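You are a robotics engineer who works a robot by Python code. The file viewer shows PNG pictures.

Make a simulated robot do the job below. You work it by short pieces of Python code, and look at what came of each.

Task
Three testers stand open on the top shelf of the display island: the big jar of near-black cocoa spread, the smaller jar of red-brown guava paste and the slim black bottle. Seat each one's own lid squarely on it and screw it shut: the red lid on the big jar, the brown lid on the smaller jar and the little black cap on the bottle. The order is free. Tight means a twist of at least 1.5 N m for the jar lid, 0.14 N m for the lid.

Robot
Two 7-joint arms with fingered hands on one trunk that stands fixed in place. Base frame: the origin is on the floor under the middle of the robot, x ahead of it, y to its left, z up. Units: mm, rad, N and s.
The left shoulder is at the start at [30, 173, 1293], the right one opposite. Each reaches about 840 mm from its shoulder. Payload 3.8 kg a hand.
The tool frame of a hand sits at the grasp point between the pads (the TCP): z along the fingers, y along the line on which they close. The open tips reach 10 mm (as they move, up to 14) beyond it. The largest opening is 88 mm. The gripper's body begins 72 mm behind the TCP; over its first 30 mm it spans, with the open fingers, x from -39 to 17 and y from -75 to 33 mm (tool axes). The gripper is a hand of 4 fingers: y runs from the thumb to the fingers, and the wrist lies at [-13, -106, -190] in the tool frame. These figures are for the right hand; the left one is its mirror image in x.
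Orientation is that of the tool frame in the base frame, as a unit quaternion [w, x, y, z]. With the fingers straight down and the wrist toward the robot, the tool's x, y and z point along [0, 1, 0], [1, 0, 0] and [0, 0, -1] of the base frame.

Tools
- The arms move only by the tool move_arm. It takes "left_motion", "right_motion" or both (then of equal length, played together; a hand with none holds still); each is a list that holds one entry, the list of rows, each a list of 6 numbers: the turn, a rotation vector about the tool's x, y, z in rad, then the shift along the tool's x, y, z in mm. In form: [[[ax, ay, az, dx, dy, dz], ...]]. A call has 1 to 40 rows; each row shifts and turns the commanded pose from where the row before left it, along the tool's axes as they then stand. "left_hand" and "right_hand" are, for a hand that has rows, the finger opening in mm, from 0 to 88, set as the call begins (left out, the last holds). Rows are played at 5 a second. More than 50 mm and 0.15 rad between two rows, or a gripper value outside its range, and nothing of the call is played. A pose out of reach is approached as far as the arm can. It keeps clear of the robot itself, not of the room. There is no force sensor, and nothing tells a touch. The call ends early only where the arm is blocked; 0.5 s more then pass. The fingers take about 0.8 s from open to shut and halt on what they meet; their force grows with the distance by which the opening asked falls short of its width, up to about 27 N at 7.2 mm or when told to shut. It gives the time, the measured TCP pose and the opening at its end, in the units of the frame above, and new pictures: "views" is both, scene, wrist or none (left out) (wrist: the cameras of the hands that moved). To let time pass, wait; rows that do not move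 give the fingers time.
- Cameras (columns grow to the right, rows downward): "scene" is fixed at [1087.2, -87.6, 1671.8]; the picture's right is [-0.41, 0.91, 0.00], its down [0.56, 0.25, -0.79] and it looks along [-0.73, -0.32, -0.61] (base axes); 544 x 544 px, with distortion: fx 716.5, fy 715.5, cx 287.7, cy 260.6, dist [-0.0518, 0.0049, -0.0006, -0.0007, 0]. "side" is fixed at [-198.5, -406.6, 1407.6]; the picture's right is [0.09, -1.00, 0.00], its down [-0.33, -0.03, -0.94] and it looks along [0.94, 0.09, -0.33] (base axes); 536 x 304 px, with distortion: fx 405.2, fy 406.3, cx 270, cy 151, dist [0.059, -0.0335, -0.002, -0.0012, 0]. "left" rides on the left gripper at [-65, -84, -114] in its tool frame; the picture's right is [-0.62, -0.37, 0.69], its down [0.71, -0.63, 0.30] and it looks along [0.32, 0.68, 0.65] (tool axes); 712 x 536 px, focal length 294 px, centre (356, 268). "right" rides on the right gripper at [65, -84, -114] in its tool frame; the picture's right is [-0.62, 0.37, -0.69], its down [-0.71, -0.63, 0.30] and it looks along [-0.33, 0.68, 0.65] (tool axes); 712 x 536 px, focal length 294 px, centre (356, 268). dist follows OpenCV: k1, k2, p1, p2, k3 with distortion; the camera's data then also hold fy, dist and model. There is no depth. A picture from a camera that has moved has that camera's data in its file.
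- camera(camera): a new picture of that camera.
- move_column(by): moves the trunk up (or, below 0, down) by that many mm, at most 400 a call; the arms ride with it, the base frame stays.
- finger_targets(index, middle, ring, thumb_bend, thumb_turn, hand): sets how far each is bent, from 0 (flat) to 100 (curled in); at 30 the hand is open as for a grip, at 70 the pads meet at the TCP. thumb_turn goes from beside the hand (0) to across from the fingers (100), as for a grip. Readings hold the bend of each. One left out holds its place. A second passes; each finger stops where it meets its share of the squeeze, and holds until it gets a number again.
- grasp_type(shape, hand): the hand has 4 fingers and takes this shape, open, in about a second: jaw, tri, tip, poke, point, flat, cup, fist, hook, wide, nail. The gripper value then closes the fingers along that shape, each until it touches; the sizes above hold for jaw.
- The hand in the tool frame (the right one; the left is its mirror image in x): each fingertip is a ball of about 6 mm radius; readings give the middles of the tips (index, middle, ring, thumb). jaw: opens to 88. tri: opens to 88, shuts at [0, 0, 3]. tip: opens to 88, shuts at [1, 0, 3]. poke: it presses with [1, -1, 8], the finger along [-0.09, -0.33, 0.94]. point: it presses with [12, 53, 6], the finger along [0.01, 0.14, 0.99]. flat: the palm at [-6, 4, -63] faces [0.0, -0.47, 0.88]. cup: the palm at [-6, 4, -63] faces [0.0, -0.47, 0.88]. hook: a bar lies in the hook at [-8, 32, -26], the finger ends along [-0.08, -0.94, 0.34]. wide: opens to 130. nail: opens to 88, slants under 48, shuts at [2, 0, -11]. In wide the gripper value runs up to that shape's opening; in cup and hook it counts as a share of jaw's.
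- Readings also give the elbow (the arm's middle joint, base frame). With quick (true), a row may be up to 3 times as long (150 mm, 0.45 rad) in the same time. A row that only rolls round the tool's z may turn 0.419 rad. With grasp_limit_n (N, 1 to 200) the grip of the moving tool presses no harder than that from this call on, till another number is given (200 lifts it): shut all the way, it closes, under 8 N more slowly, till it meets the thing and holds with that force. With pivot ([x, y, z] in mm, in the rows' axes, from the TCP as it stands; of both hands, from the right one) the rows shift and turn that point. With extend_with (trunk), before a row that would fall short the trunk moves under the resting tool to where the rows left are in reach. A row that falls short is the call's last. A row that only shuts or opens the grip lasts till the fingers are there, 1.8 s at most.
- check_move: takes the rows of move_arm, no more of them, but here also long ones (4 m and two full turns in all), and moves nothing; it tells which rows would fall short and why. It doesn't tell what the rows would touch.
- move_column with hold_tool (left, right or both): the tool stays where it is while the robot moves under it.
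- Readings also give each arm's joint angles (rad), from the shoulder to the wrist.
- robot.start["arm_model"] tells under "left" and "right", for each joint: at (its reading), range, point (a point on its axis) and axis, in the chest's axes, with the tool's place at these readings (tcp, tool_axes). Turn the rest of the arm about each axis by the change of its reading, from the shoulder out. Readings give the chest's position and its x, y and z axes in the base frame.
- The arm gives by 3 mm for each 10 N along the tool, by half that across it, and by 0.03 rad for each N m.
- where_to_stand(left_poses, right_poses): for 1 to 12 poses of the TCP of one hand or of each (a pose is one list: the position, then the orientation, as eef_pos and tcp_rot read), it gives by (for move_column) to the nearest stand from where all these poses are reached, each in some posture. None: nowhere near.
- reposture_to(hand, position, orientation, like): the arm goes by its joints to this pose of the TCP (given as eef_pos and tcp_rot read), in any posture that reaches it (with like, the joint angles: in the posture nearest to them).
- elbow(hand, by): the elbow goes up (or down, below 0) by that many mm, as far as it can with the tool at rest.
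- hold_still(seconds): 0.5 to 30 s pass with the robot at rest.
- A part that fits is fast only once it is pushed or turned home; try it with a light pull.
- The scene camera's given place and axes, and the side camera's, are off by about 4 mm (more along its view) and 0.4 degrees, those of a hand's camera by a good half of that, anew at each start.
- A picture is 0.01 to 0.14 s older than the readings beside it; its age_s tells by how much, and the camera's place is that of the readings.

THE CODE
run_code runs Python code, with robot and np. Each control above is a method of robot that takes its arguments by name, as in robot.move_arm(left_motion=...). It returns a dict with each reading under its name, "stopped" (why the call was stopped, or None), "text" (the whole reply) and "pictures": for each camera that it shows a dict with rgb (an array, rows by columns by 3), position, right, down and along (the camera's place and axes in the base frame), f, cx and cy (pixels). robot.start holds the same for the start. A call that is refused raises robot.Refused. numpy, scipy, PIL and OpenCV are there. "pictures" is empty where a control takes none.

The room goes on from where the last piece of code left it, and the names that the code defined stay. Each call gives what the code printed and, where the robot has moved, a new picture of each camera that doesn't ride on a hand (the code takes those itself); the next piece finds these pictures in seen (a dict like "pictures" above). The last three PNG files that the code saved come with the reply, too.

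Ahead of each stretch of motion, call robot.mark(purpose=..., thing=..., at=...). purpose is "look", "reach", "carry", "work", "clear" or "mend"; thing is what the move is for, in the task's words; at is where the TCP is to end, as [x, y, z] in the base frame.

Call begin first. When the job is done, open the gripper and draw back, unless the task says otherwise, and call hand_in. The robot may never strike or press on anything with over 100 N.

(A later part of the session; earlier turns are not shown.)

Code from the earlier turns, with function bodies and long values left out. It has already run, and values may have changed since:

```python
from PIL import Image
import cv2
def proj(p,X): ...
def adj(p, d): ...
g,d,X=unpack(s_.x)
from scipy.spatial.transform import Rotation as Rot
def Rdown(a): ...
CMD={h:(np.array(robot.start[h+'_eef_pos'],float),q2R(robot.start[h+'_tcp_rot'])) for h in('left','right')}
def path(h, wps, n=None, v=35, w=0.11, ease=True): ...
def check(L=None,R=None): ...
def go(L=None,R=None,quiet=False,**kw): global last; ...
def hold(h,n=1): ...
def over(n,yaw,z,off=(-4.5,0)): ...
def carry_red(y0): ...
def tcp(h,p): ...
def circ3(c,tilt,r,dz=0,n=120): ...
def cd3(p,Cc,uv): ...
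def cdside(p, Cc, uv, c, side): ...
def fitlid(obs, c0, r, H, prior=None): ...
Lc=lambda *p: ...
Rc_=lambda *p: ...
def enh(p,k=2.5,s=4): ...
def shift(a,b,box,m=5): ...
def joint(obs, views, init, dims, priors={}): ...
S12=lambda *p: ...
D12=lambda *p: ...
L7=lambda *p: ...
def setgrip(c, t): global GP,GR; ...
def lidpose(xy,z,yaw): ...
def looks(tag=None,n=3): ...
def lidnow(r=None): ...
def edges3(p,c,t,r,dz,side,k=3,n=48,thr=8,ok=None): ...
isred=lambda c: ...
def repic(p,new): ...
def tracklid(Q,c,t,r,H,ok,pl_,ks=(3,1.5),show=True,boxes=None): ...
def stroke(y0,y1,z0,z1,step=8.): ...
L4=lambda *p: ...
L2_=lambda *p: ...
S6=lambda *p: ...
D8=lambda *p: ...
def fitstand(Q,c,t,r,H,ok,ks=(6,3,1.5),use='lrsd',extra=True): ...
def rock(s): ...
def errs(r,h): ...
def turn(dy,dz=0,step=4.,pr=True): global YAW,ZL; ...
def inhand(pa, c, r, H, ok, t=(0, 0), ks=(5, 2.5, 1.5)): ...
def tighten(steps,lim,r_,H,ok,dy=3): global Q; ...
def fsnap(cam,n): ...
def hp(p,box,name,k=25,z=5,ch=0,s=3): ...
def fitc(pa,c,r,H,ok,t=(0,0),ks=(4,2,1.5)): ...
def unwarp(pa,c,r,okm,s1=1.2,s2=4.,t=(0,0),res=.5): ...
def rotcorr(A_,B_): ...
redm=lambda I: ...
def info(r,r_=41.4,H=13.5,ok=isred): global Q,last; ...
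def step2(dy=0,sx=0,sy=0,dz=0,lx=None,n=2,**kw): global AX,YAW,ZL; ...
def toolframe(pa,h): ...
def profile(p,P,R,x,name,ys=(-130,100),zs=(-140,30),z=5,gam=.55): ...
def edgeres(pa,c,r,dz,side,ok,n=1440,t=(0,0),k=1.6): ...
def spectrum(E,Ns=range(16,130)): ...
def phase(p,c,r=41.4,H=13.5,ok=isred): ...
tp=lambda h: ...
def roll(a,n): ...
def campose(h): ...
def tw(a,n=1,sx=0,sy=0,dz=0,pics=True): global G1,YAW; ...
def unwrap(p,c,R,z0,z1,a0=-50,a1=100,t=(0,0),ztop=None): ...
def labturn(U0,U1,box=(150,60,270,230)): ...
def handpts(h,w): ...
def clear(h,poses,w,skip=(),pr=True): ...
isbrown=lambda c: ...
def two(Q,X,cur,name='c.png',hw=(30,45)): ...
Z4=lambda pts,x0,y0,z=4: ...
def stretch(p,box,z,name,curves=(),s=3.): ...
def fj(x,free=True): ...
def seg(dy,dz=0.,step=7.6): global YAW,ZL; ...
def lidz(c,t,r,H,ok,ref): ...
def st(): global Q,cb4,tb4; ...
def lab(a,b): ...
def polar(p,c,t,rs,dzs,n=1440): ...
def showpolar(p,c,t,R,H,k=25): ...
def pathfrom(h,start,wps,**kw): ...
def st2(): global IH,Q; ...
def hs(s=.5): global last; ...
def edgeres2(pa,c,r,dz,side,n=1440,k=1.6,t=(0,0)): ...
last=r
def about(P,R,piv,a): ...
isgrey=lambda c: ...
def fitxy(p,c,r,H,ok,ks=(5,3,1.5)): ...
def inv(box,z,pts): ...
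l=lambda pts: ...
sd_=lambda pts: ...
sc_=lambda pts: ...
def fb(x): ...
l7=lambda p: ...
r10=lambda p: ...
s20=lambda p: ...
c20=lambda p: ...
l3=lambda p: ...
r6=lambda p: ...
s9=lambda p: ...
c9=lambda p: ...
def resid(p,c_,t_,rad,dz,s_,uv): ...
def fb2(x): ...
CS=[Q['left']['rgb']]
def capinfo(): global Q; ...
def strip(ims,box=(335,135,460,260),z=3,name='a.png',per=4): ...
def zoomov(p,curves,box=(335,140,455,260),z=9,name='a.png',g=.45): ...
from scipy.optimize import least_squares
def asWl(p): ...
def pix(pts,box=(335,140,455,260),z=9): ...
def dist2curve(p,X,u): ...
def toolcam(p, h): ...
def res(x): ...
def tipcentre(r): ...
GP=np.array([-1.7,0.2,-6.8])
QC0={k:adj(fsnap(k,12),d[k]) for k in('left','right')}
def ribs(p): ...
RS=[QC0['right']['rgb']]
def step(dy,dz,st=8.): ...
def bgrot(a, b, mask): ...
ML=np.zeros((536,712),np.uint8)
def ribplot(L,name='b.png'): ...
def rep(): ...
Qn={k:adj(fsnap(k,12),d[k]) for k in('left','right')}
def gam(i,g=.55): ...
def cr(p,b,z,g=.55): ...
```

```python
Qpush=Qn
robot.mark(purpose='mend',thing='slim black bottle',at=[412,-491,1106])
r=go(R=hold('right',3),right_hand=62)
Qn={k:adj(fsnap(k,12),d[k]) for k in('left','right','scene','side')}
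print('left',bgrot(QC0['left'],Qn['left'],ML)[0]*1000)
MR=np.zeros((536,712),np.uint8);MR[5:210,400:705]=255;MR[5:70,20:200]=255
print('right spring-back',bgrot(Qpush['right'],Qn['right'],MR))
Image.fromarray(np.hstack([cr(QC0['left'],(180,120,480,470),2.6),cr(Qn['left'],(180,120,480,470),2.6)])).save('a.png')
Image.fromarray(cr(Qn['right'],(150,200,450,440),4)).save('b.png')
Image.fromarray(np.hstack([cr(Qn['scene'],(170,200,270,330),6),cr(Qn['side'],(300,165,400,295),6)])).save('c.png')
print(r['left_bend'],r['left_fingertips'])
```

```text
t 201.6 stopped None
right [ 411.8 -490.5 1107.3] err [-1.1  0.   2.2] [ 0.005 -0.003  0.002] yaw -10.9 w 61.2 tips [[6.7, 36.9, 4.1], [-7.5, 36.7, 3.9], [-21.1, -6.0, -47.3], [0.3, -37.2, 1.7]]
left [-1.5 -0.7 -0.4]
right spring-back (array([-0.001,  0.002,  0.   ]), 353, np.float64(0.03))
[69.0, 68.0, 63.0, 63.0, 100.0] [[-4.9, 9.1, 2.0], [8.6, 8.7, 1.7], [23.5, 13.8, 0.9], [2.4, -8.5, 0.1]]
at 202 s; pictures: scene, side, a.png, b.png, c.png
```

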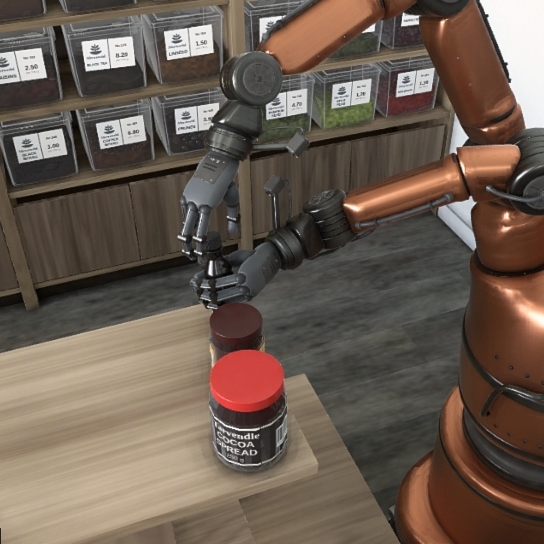

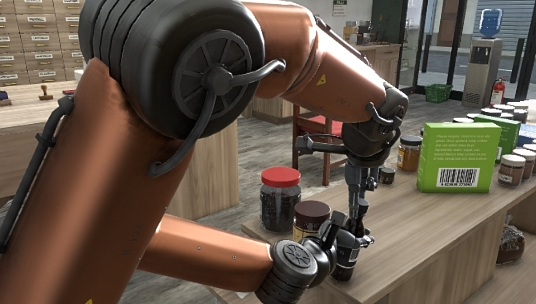

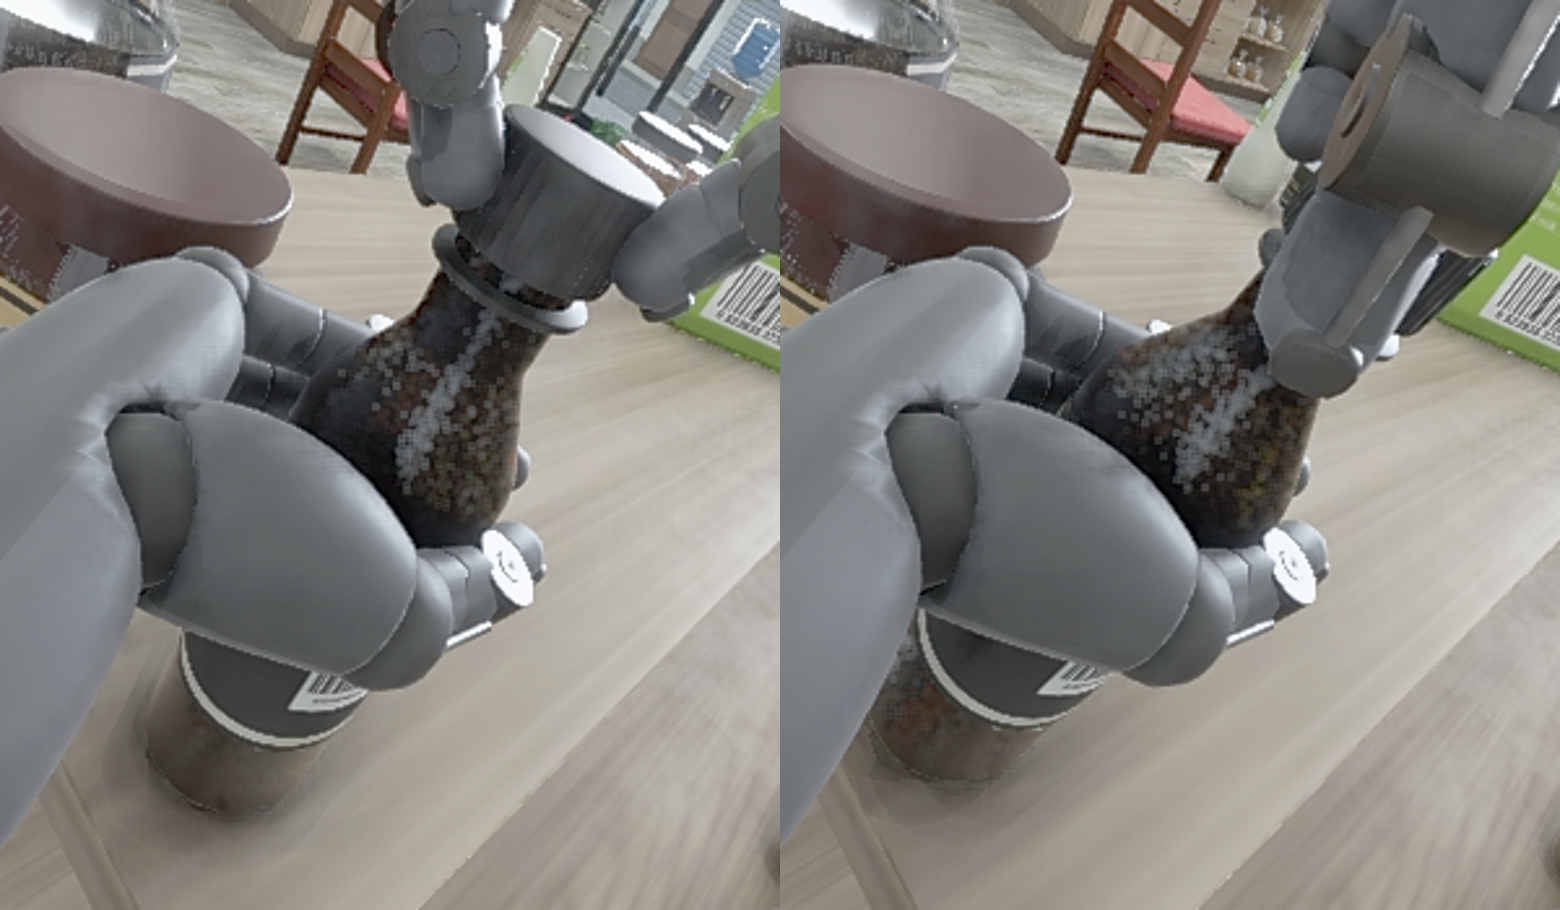

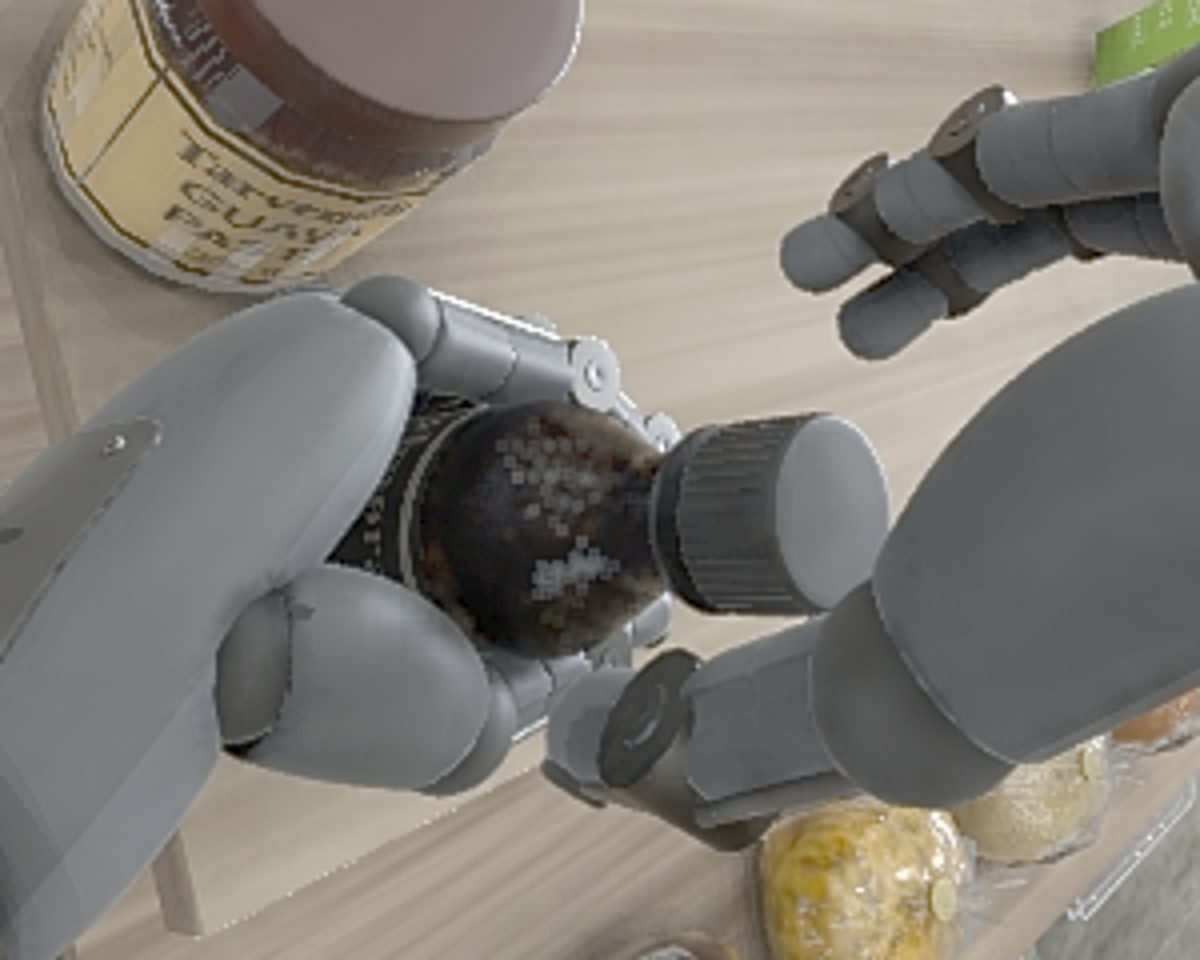

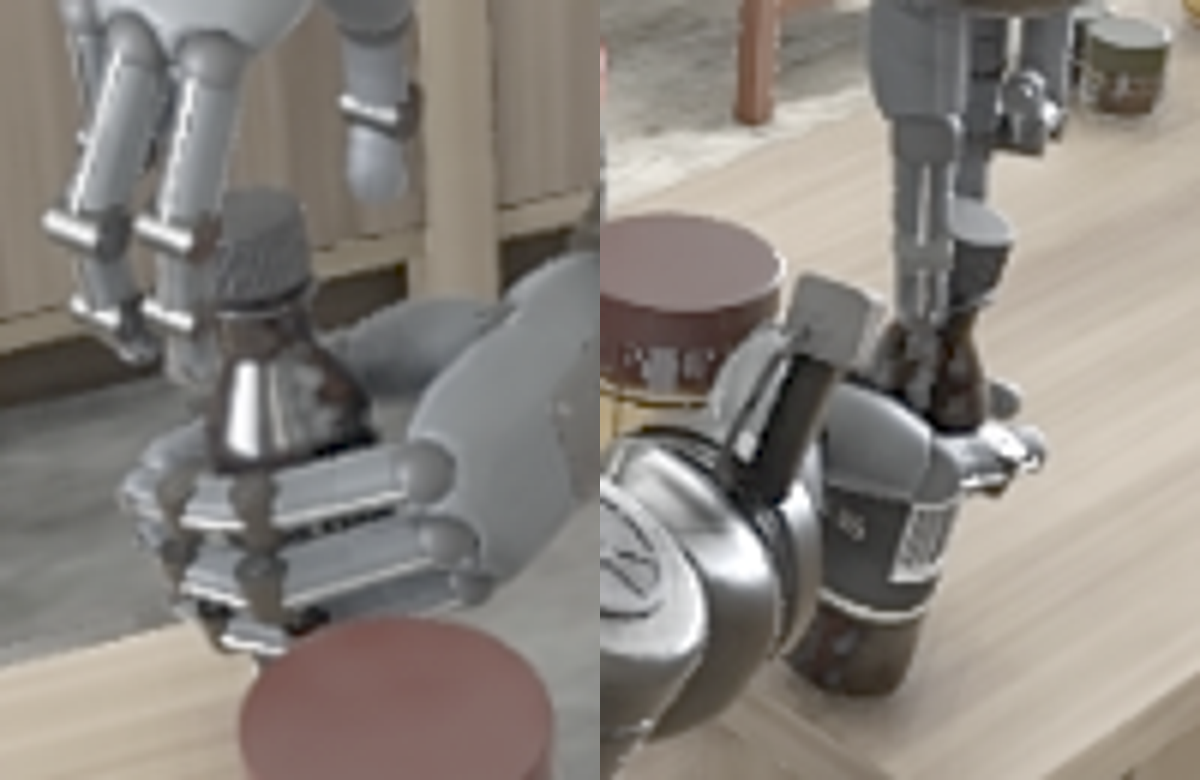

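```python
bR=(150,200,450,440);bL=(180,120,480,470);bS=(170,200,270,330);bD=(300,165,400,295)
Wl2=asWl(Qn['left']);Wr=Qn['right']
# right camera from the commanded pose (the frame in which I move the hand)
def cmdcam(p,h):
    T=toolcam(p,h);P,R=CMD[h];q=dict(T);q['position']=P+R@T['position']
    for k in('right','down','along'):q[k]=R@T[k]
    return q
Wr=cmdcam(Qn['right'],'right')
ctop=pix([(815,412),(850,425),(878,465),(890,520),(882,560),(800,588),(780,540),(778,470),(793,430)],bR,4)
cbot=pix([(700,428),(682,470),(678,520),(688,575),(715,608)],bR,4)
ccol=pix([(675,440),(655,480),(652,540),(662,590)],bR,4)
ltop=pix([(470,410),(430,450),(408,500),(405,550),(412,580)],bR,4)
lbot=pix(np.array([(920,612),(930,650),(960,690),(1000,718),(1040,727),(1075,718)])-[780,0],bL,2.6)
lbot0=pix([(183,635),(190,675),(215,715),(260,740),(300,743),(335,732)],bL,2.6)
dlab=pix(np.array([(822,595),(850,611),(885,619),(915,615),(935,600)])-[600,0],bD,6)
dbase=pix(np.array([(788,662),(815,683),(850,694),(885,693),(908,678)])-[600,0],bD,6)
dtop=pix(np.array([(975,200),(1003,215),(1015,238),(995,246),(965,240)])-[600,0],bD,6)
stop=pix([(225,195),(260,187),(295,197)],bS,6)
def res(x):
    c=x[:3];t=x[3:5];o=x[5:8]
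    return np.r_[dist2curve(Wr,circ3(c+o,t,12.4,0,720),ctop),dist2curve(Wr,circ3(c+o,t,12.5,-15.9,720),cbot),dist2curve(Wr,circ3(c+o,t,12.9,-19.5,720),ccol)*.5,dist2curve(Wr,circ3(c+o,t,20.2,x[8],720),ltop)*.5,
      dist2curve(Wl2,circ3(c,t,20.2,-118.3,720),lbot),dist2curve(Qn['side'],circ3(c,t,20.2,-118.3,720),dlab),dist2curve(Qn['side'],circ3(c,t,20,-148.8,720),dbase),dist2curve(Qn['side'],circ3(c,t,12.4,0,720),dtop),dist2curve(Qn['scene'],circ3(c,t,12.4,0,720),stop),(o-[-2.5,-1.3,0])*.5]
s_=least_squares(res,[420,-505,1113,.17,.05,-2.5,-1.3,0,-60.]);xt=s_.x;print(xt.round(3),np.abs(s_.fun).mean())
ax=Rot.from_rotvec([xt[3],xt[4],0]).apply([0,0,1]);print('axis',ax,'tilt',np.degrees(np.arccos(ax[2])),'base',xt[:3]-149.8*ax,'at grip',xt[:3]-ax*(xt[2]-1040)/ax[2])
s0=least_squares(lambda x:dist2curve(Wl2,circ3([x[0],x[1],993.5],[0,0],20.2,0,720),lbot0),[416,-492.]);print('before',s0.x)
def ov(p,b,z,curves):
    a=cr(p,b,z)
    for X in curves:
        for q in (proj(p,X)-b[:2]+.5)*z: cv2.circle(a,(int(q[0]),int(q[1])),1,(255,0,0),-1)
    return a
def bott(c,t): return [circ3(c,t,r,z,60) for r,z in((12.4,0),(12.5,-15.9),(12.9,-19.5),(20.2,xt[8]),(20.2,-118.3),(20,-148.8))]
B=bott(xt[:3],xt[3:5])
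Image.fromarray(ov(Wl2,bL,2.6,B)).save('a.png');Image.fromarray(ov(Wr,bR,4,bott(xt[:3]+xt[5:8],xt[3:5]))).save('b.png')
Image.fromarray(np.hstack([ov(Qn['scene'],bS,6,B),ov(Qn['side'],bD,6,B)])).save('c.png')
```

```text
[ 410.385 -499.329 1113.819    0.172   -0.041   -1.831    2.461   -1.141  -63.726] 0.6397666881944992
axis [-0.041 -0.171  0.984] tilt 10.125657532813815 base [ 416.562 -473.727  966.353] at grip [ 413.477 -486.513 1040.   ]
before [ 415.229 -488.87 ]
at 202 s; pictures: a.png, b.png, c.png
```

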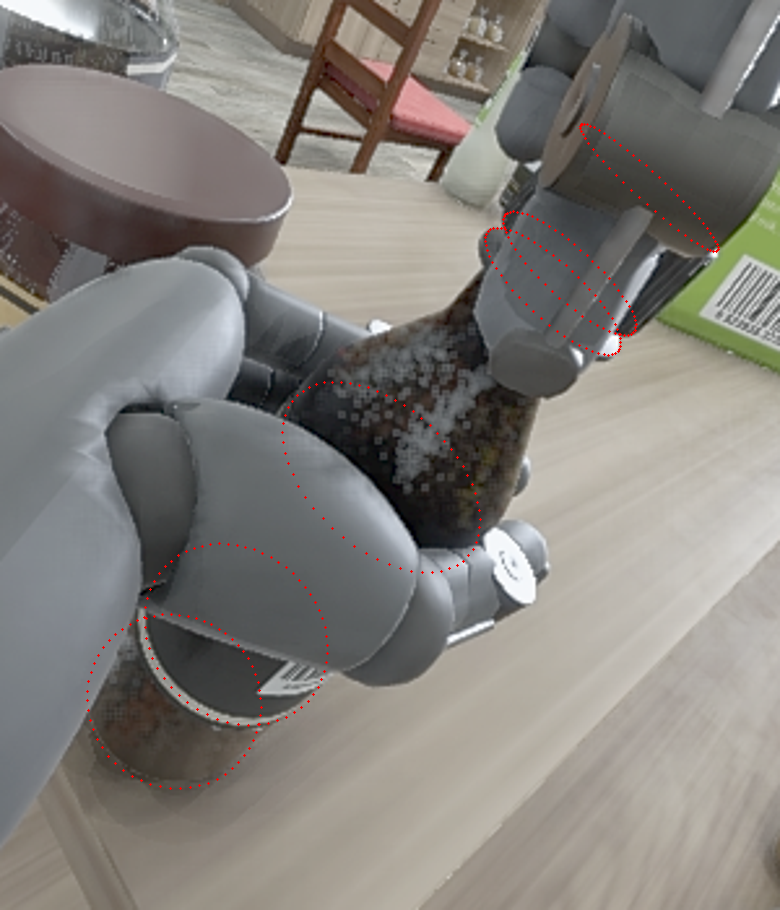

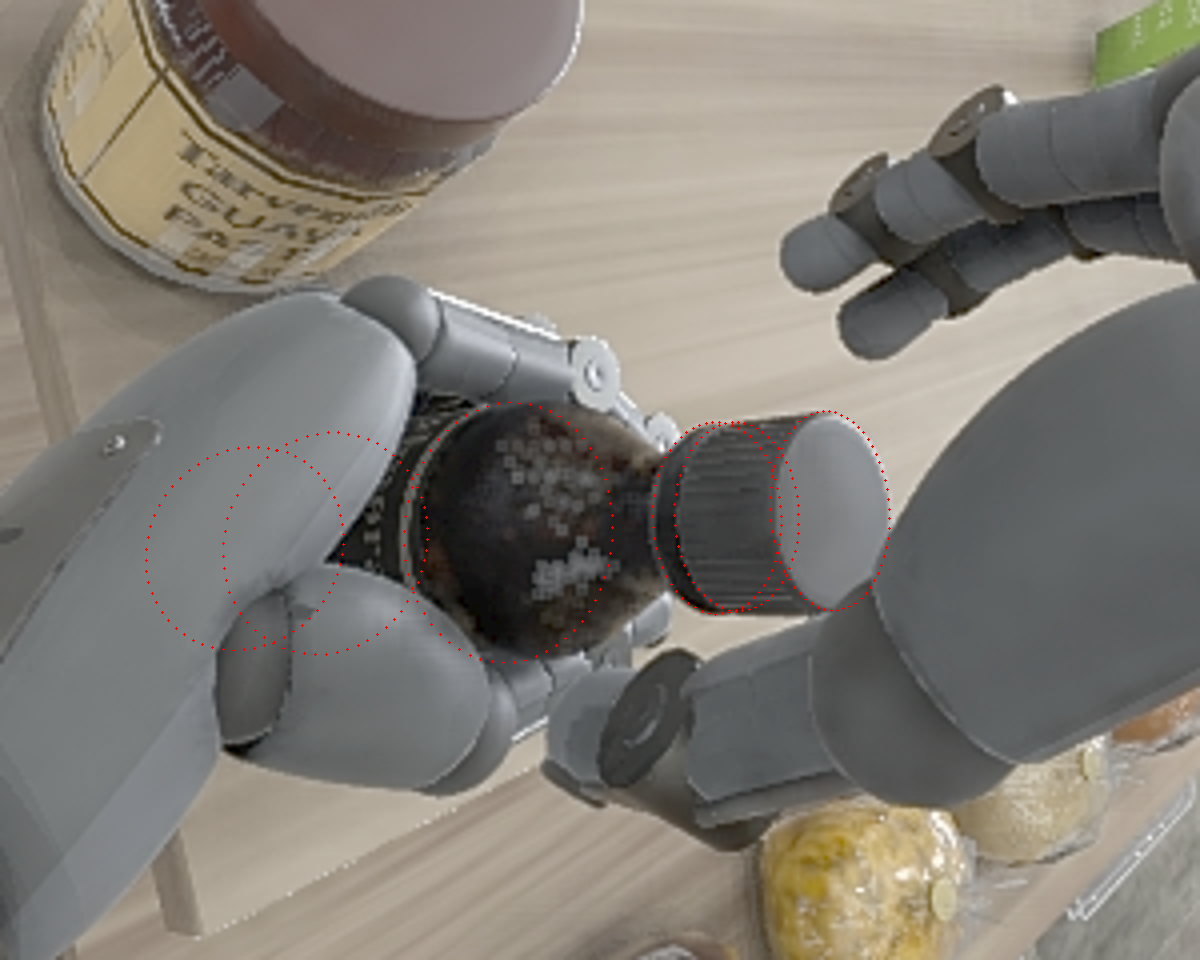

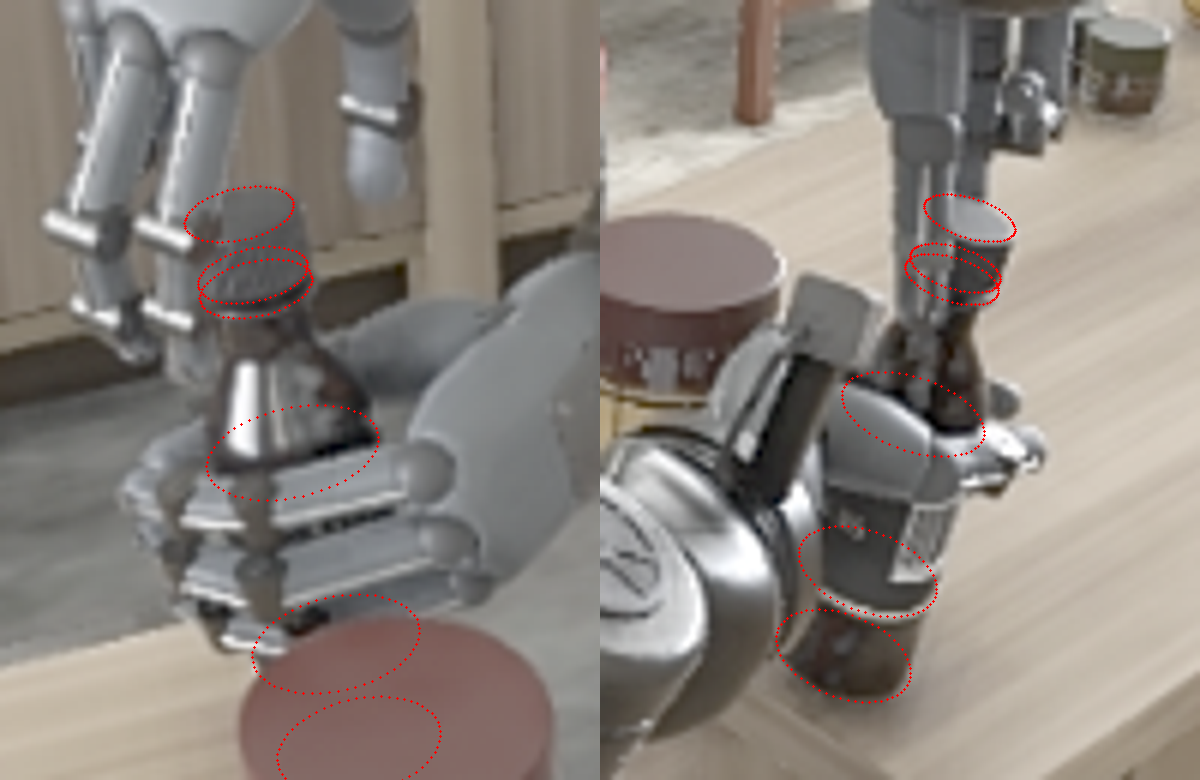

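```python
def capose(c,t,yaw,gp=None):
    R=Rot.from_rotvec([t[0],t[1],0]).as_matrix()@Rdown(yaw);return (np.array(c,float)-R@(GP if gp is None else gp),R)
GP=np.array([.3,.1,-6.8]);CT=np.array([408.9,-497.5,1112.2]);TT=xt[3:5].copy()
Rp=path('right',[capose(CT,TT,-62)],w=.14)
print(len(Rp));check(None,Rp)
# finger tips against the cap on the way
for P,R in Rp:
    c=R.T@(CT-P);print(c.round(1),end=' ')
# whole plan reach
full=Rp+[capose(CT+(np.array([412.5,-489.5,1111])-CT)*s,TT*(1-s),-62) for s in(.25,.5,.75,1)]+[capose([412.5,-489.5,1109],[0,0],y) for y in(-66,-70,-74,-78)]
check(None,full)
```

```text
8
every row is in reach
right fingertips at the last pose, as now bent (base frame): [[432.0, -524.0, 1100.0], [418.0, -531.0, 1098.0], [385.0, -508.0, 1152.0], [390.0, -462.0, 1111.0]]
[-7.3 -2.1 -7.2] [-6.4 -1.1 -7.2] [-5.2 -0.2 -7.3] [-3.9  0.4 -7.3] [-2.5  0.7 -7.2] [-1.2  0.6 -7.1] [-0.2  0.3 -6.9] [ 0.3  0.1 -6.8] every row is in reach
right fingertips at the last pose, as now bent (base frame): [[426.0, -524.0, 1101.0], [411.0, -527.0, 1100.0], [389.0, -488.0, 1151.0], [403.0, -452.0, 1102.0]]
at 202 s; pictures: scene, side
```

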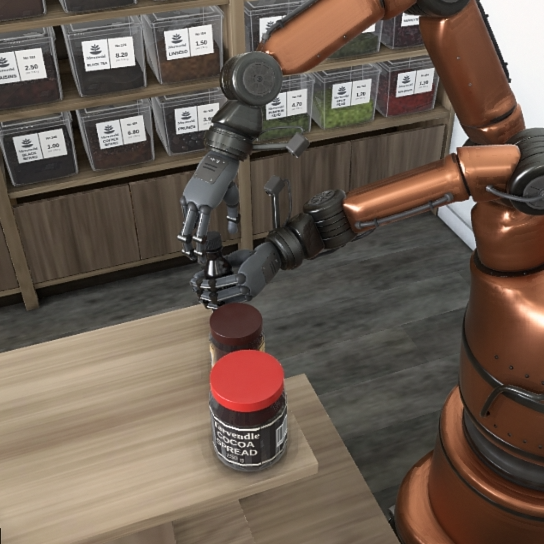

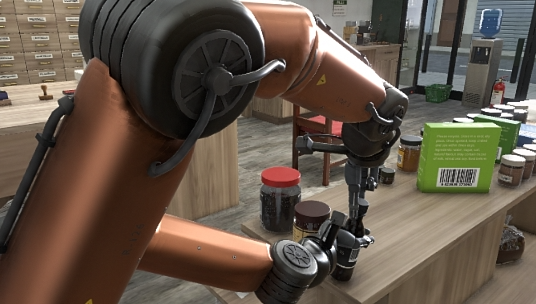

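```python
robot.mark(purpose='mend',thing='slim black bottle',at=[round(float(v),1) for v in Rp[-1][0]])
r=go(R=Rp,right_hand=52)
Qn={k:adj(fsnap(k,12),d[k]) for k in('left','right')}
Tr=toolcam(Qn['right'],'right')
zoomov(Tr,[(circ3(GP,[0,0],12.4),(255,0,0)),(circ3(GP+[0,0,15.9],[0,0],12.5),(0,255,0))],box=(290,265,390,365),z=10,name='b.png')
Image.fromarray(ov(asWl(Qn['left']),(320,130,480,280),7,B[:3])).save('a.png')
print(r['right_joint angles'])
```

```text
t 203.6 stopped None
right [ 406.6 -496.8 1107.9] err [-2.3 -0.4  2.4] [0.002 0.004 0.   ] yaw -61.6 w 51.2 tips [[7.8, 32.4, 2.7], [-7.5, 31.0, 3.0], [-21.1, -6.0, -47.3], [0.3, -33.0, 1.8]]
[0.463, 0.07, -0.066, 1.703, -0.639, 0.754, 0.867]
at 204 s; pictures: scene, side, b.png, a.png
```

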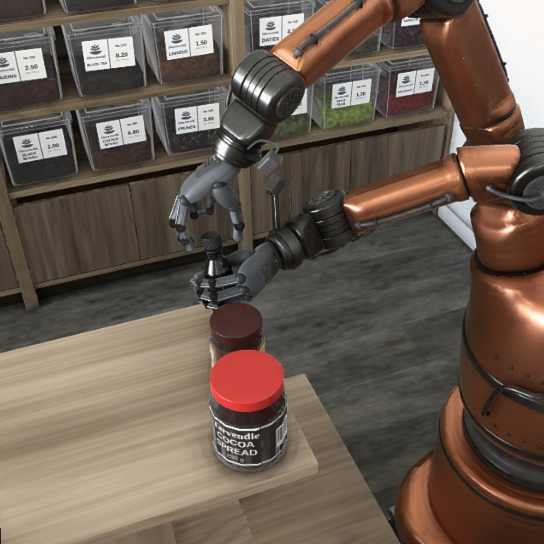

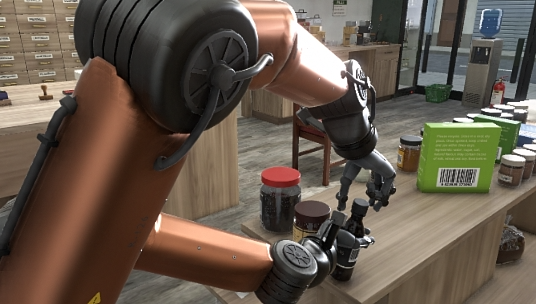

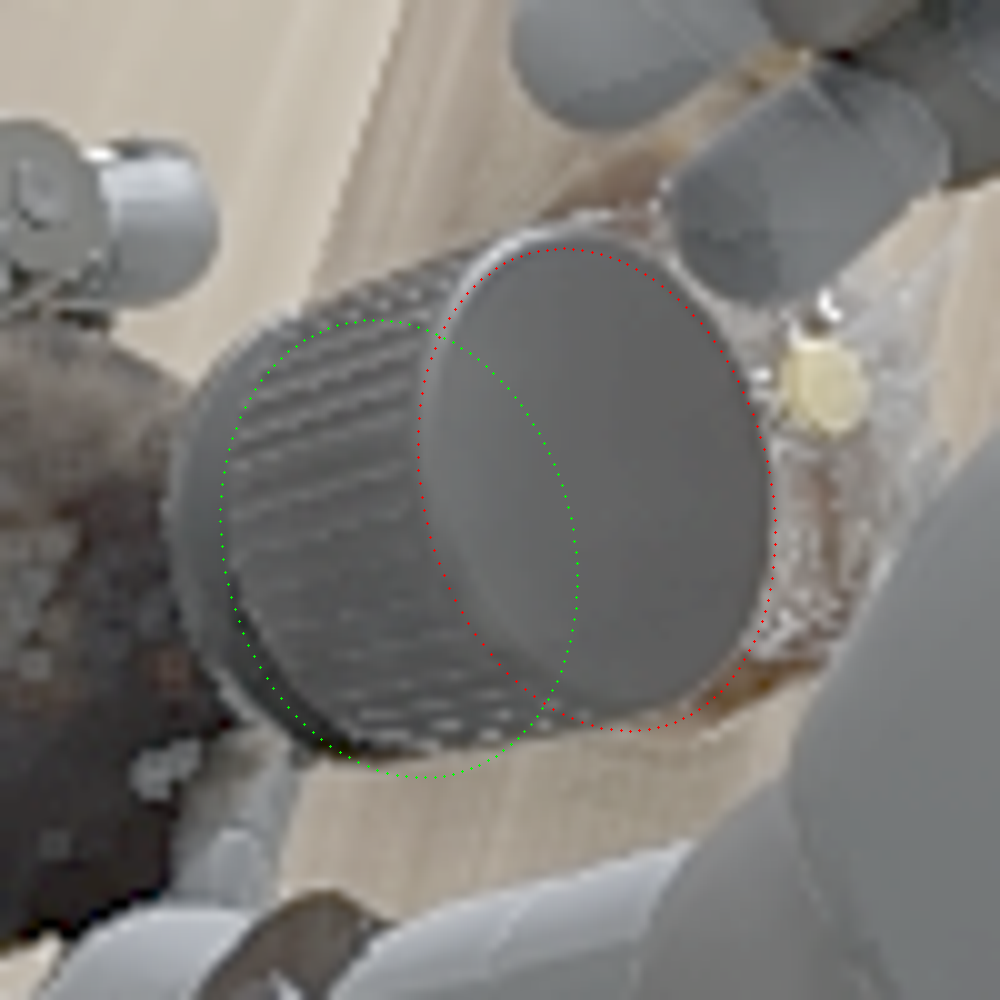

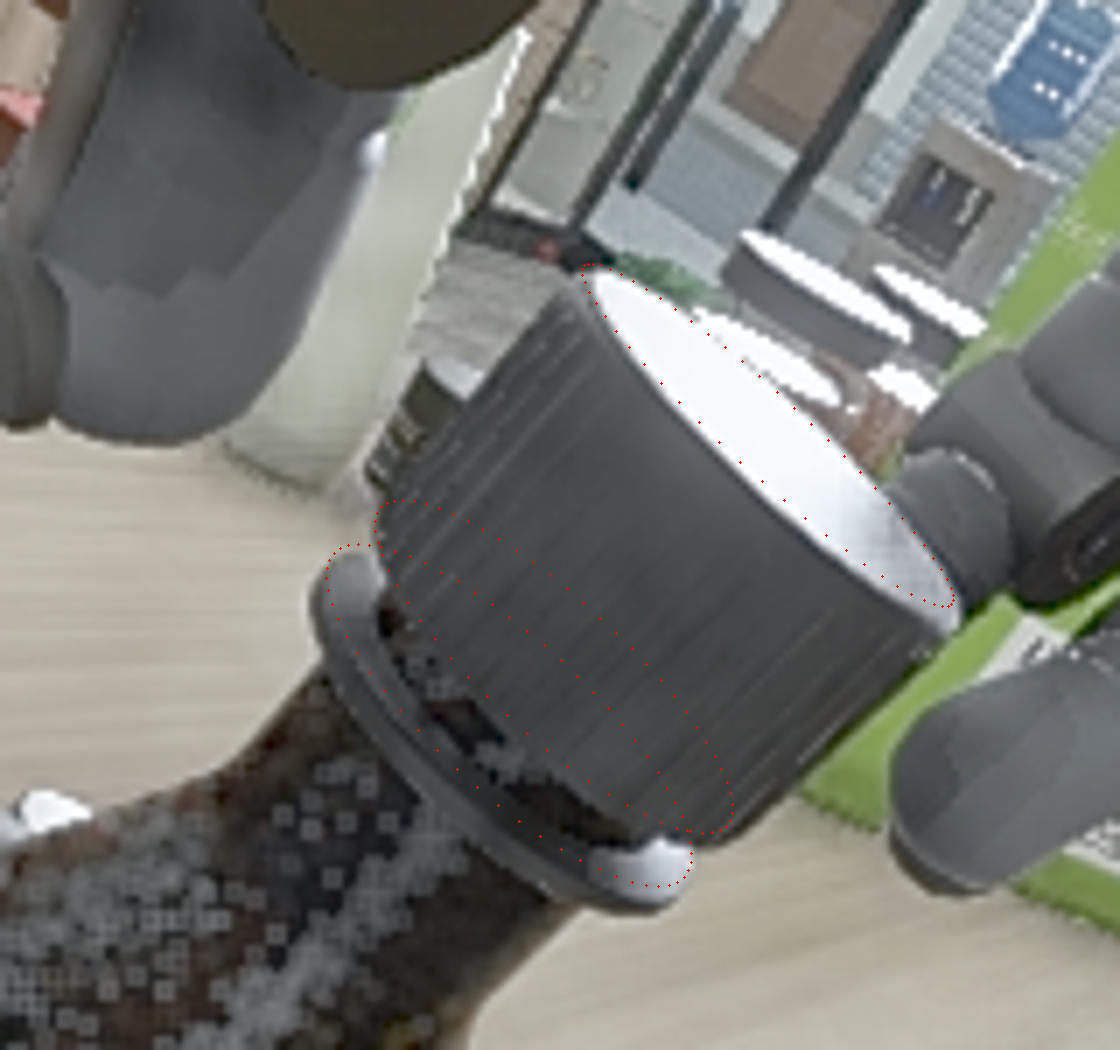

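```python
r=go(R=hold('right',4),right_hand=0,grasp_limit_n=22)
print(tipcentre(r),r['right_bend'])
Qn={k:adj(fsnap(k,12),d[k]) for k in('left','right')}
Tr=toolcam(Qn['right'],'right')
zoomov(Tr,[(circ3(GP,[0,0],12.4),(255,0,0)),(circ3(GP+[0,0,15.9],[0,0],12.5),(0,255,0))],box=(290,265,390,365),z=8,name='b.png')
Image.fromarray(ov(asWl(Qn['left']),(320,130,480,280),6,B[:3])).save('a.png')
```

```text
t 205.9 stopped None
right [ 406.4 -497.1 1107.6] err [-2.5 -0.7  2.1] [ 0.001  0.002 -0.   ] yaw -61.6 w 15.5 tips [[8.7, 13.2, 3.9], [-6.7, 14.2, 3.0], [-21.6, -5.8, -52.1], [1.0, -16.3, 1.9]]
(array([ 0.1, -0.3]), np.float64(16.0)) [63.0, 63.0, 100.0, 60.0, 100.0]
at 206 s; pictures: scene, side, b.png, a.png
```

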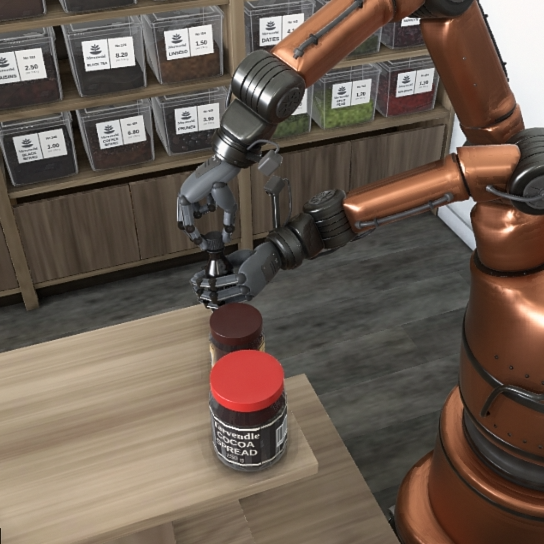

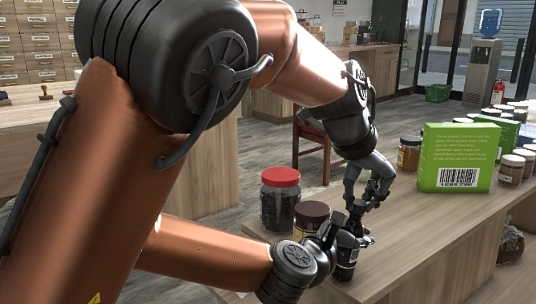

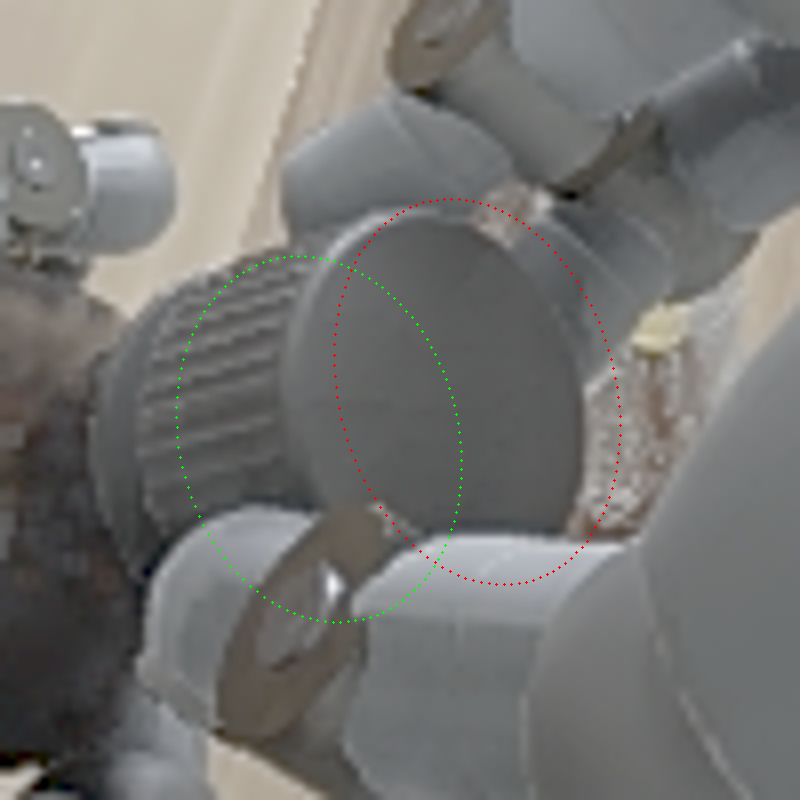

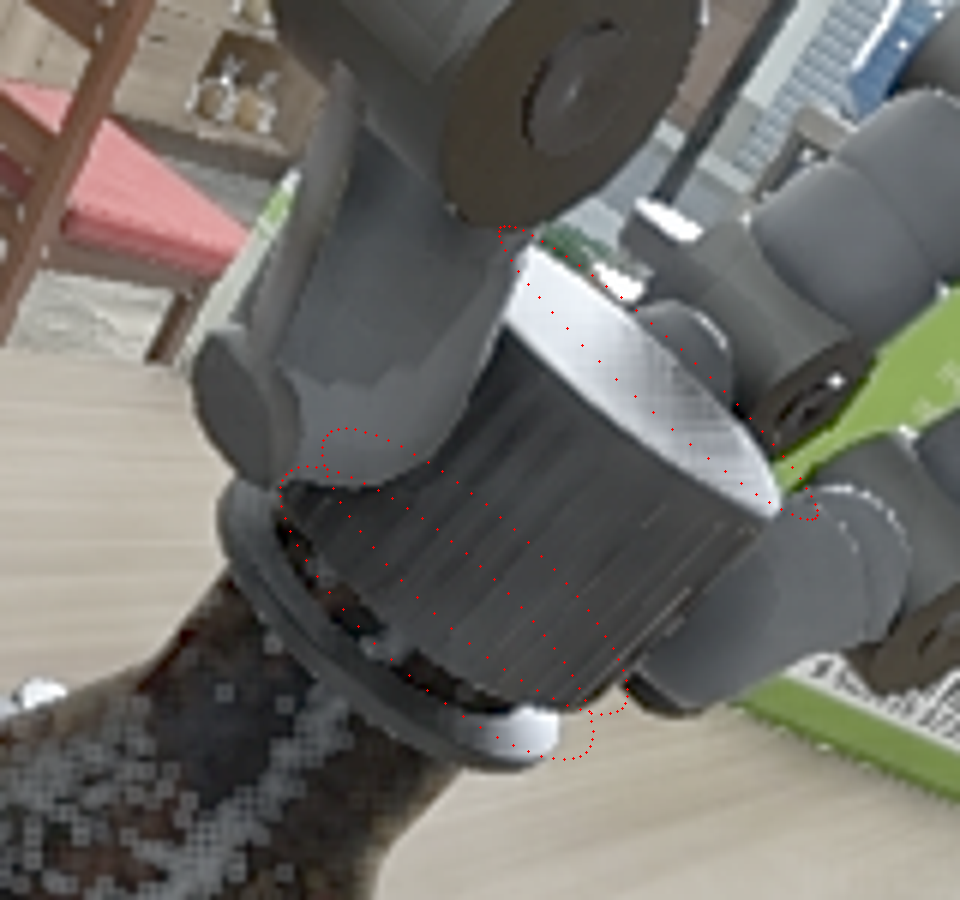

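```python
C1=CT+[4.5,8.5,0]
ss=[.08,.25,.45,.65,.85,1]
Rp=[capose(CT+[0,0,.7],TT,-62),capose(CT+[0,0,1.5],TT,-62)]+[capose(CT+(C1-CT)*s+[0,0,1.5],TT*(1-s),-62) for s in ss]+[capose(C1+[0,0,-.5],[0,0],-62)]
robot.mark(purpose='mend',thing='slim black bottle',at=[round(float(v),1) for v in Rp[-1][0]])
r=go(L=hold('left',len(Rp)),R=Rp,left_hand=30)
print(tipcentre(r),r['left_bend'])
Qn={k:adj(fsnap(k,12),d[k]) for k in('left','right','scene','side')}
B=bott([414.5,-489,1111.8],[0,0])
Image.fromarray(ov(asWl(Qn['left']),bL,3,B)).save('a.png');Image.fromarray(cr(Qn['right'],bR,3.5)).save('b.png')
Image.fromarray(np.hstack([ov(Qn['scene'],bS,6,B),ov(Qn['side'],bD,6,B)])).save('c.png')
```

```text
t 209.1 stopped None
left [ 422.7 -516.8 1040.4] err [2.5 0.6 1.3] [ 0.    -0.002  0.   ] yaw 22.1 w 30.1 tips [[-6.5, 20.2, 2.8], [8.4, 20.8, 3.0], [23.1, 21.3, 0.3], [1.5, -22.5, 2.3]]
right [ 412.2 -488.9 1107.5] err [-0.9  0.2  2.6] [ 0.002 -0.001  0.   ] yaw -62.0 w 13.9 tips [[8.7, 13.0, 4.0], [-7.1, 13.0, 3.0], [-22.4, -4.0, -55.2], [1.9, -17.0, 1.7]]
(array([ 0.8, -1. ]), np.float64(16.1)) [57.0, 57.0, 57.0, 56.0, 100.0]
at 209 s; pictures: scene, side, a.png, b.png, c.png
```

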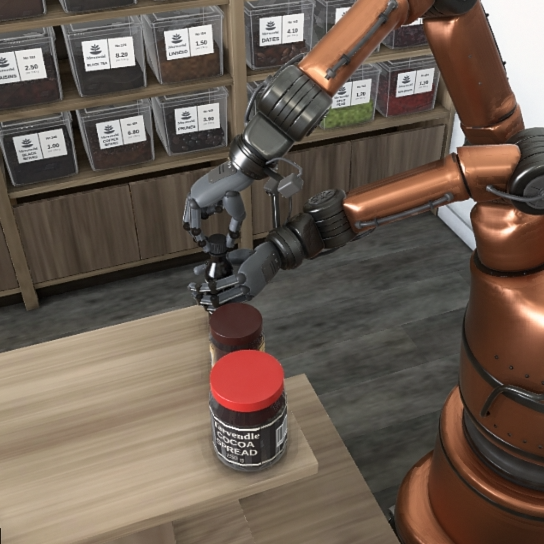

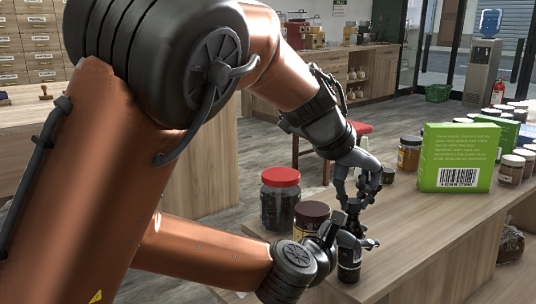

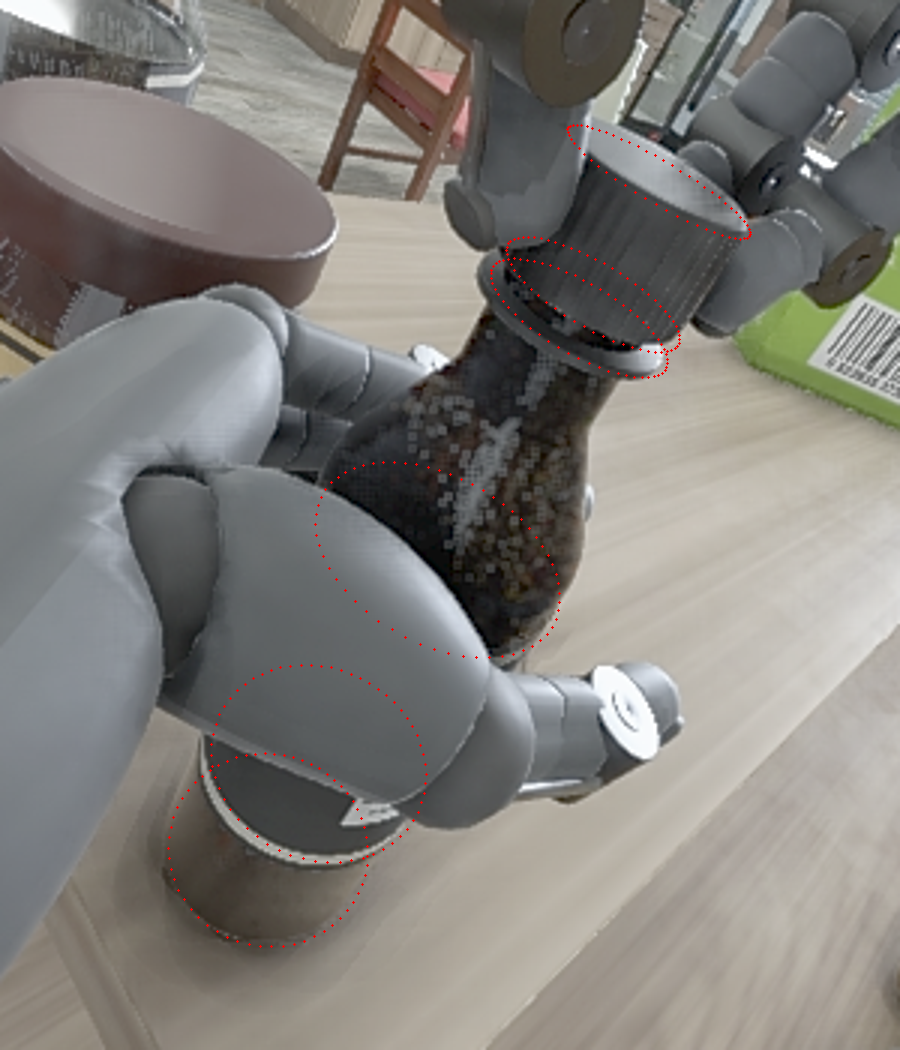

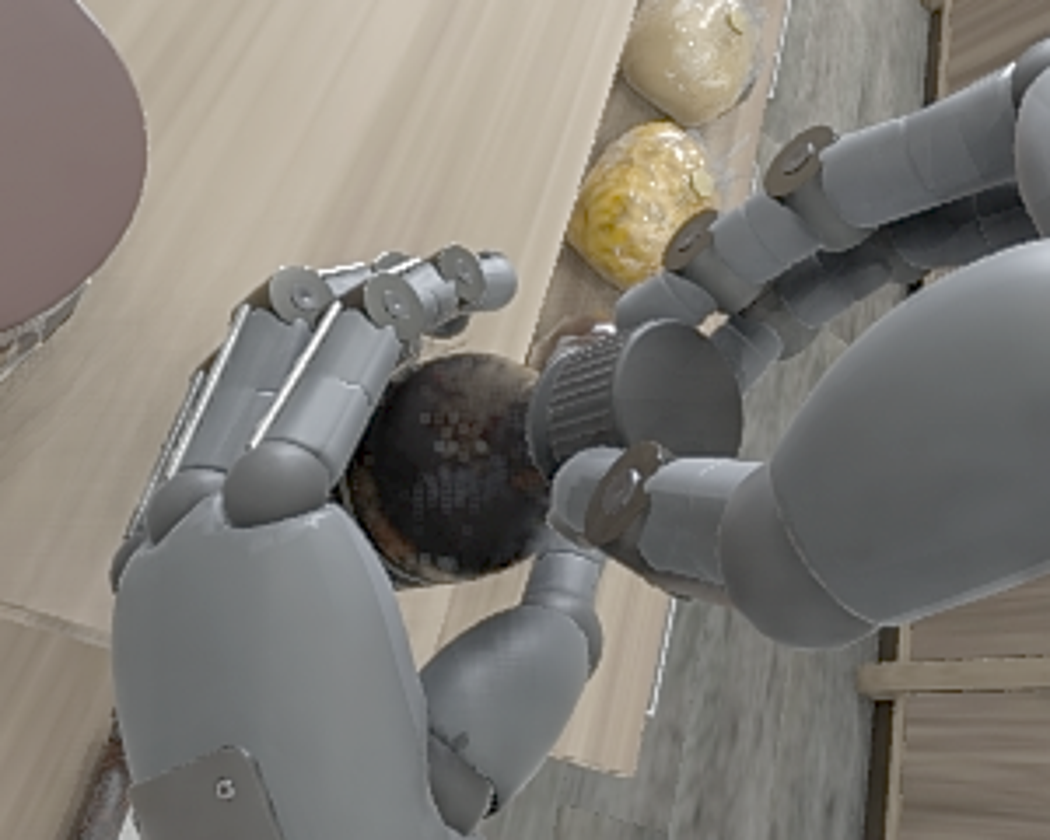

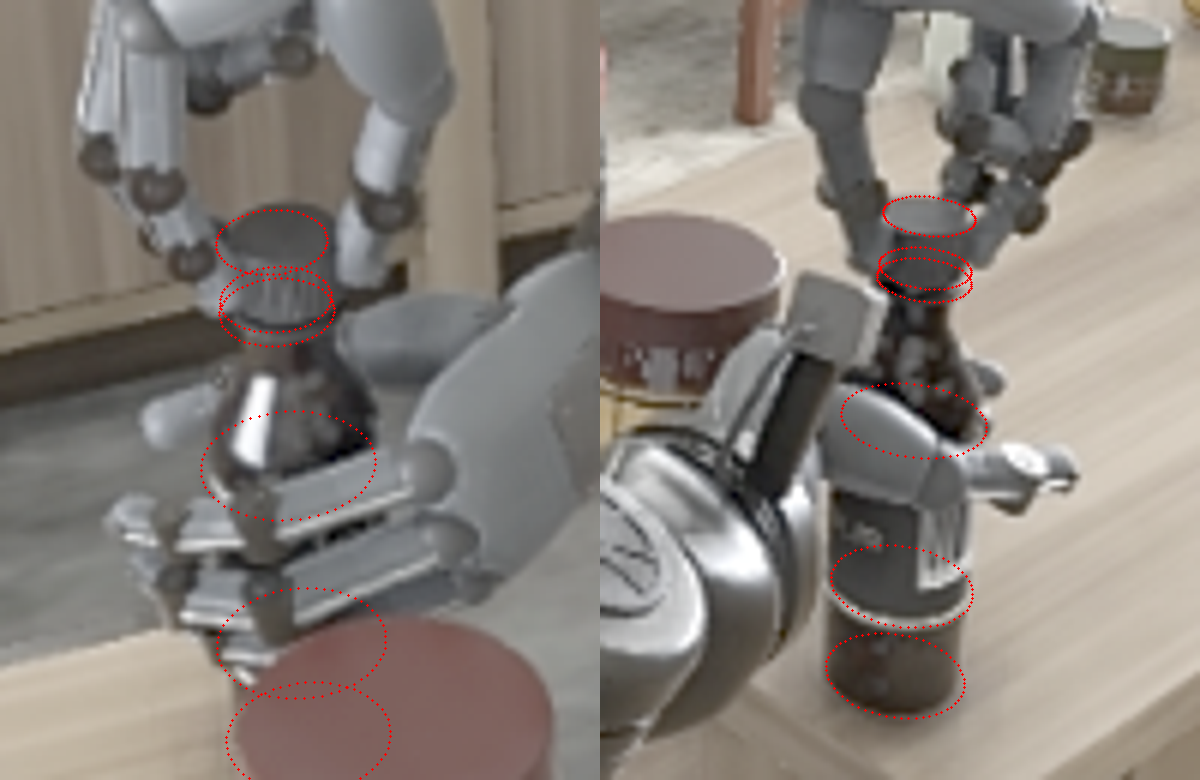

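```python
Qup=Qn
robot.mark(purpose='work',thing='slim black bottle',at=[420,-517,1039])
Rp=[capose(C1+[0,0,z],[0,0],-62) for z in(-2.5,-4,-4,-4,-4)]
r=go(L=hold('left',len(Rp)),R=Rp,left_hand=4)
print(tipcentre(r),r['left_bend'])
Qn={k:adj(fsnap(k,12),d[k]) for k in('left','right','scene','side')}
print('left',bgrot(Qup['left'],Qn['left'],ML)[0]*1000)
Image.fromarray(ov(asWl(Qn['left']),bL,3,B)).save('a.png');Image.fromarray(cr(Qn['right'],bR,3.5)).save('b.png')
Image.fromarray(Qn['right']['rgb']).save('c.png')
```

```text
t 210.4 stopped None
left [ 422.9 -517.5 1039.7] err [ 2.7 -0.1  0.6] [-0.001  0.004  0.001] yaw 22.1 w 11.5 tips [[-10.0, 4.4, 1.2], [8.8, 1.7, -1.6], [22.7, 8.8, -0.6], [-1.1, -5.5, -1.5]]
right [ 411.2 -488.8 1105.4] err [-1.9  0.3  4. ] [ 0.001 -0.004 -0.002] yaw -62.1 w 14.0 tips [[7.5, 11.7, 3.1], [-7.1, 13.0, 3.0], [-22.4, -4.0, -55.2], [2.4, -17.5, 1.8]]
(array([-1.1, -1.8]), np.float64(16.0)) [71.0, 72.0, 69.0, 64.0, 100.0]
left [-1.4  3.8 -1.2]
at 210 s; pictures: scene, side, a.png, b.png, c.png
```

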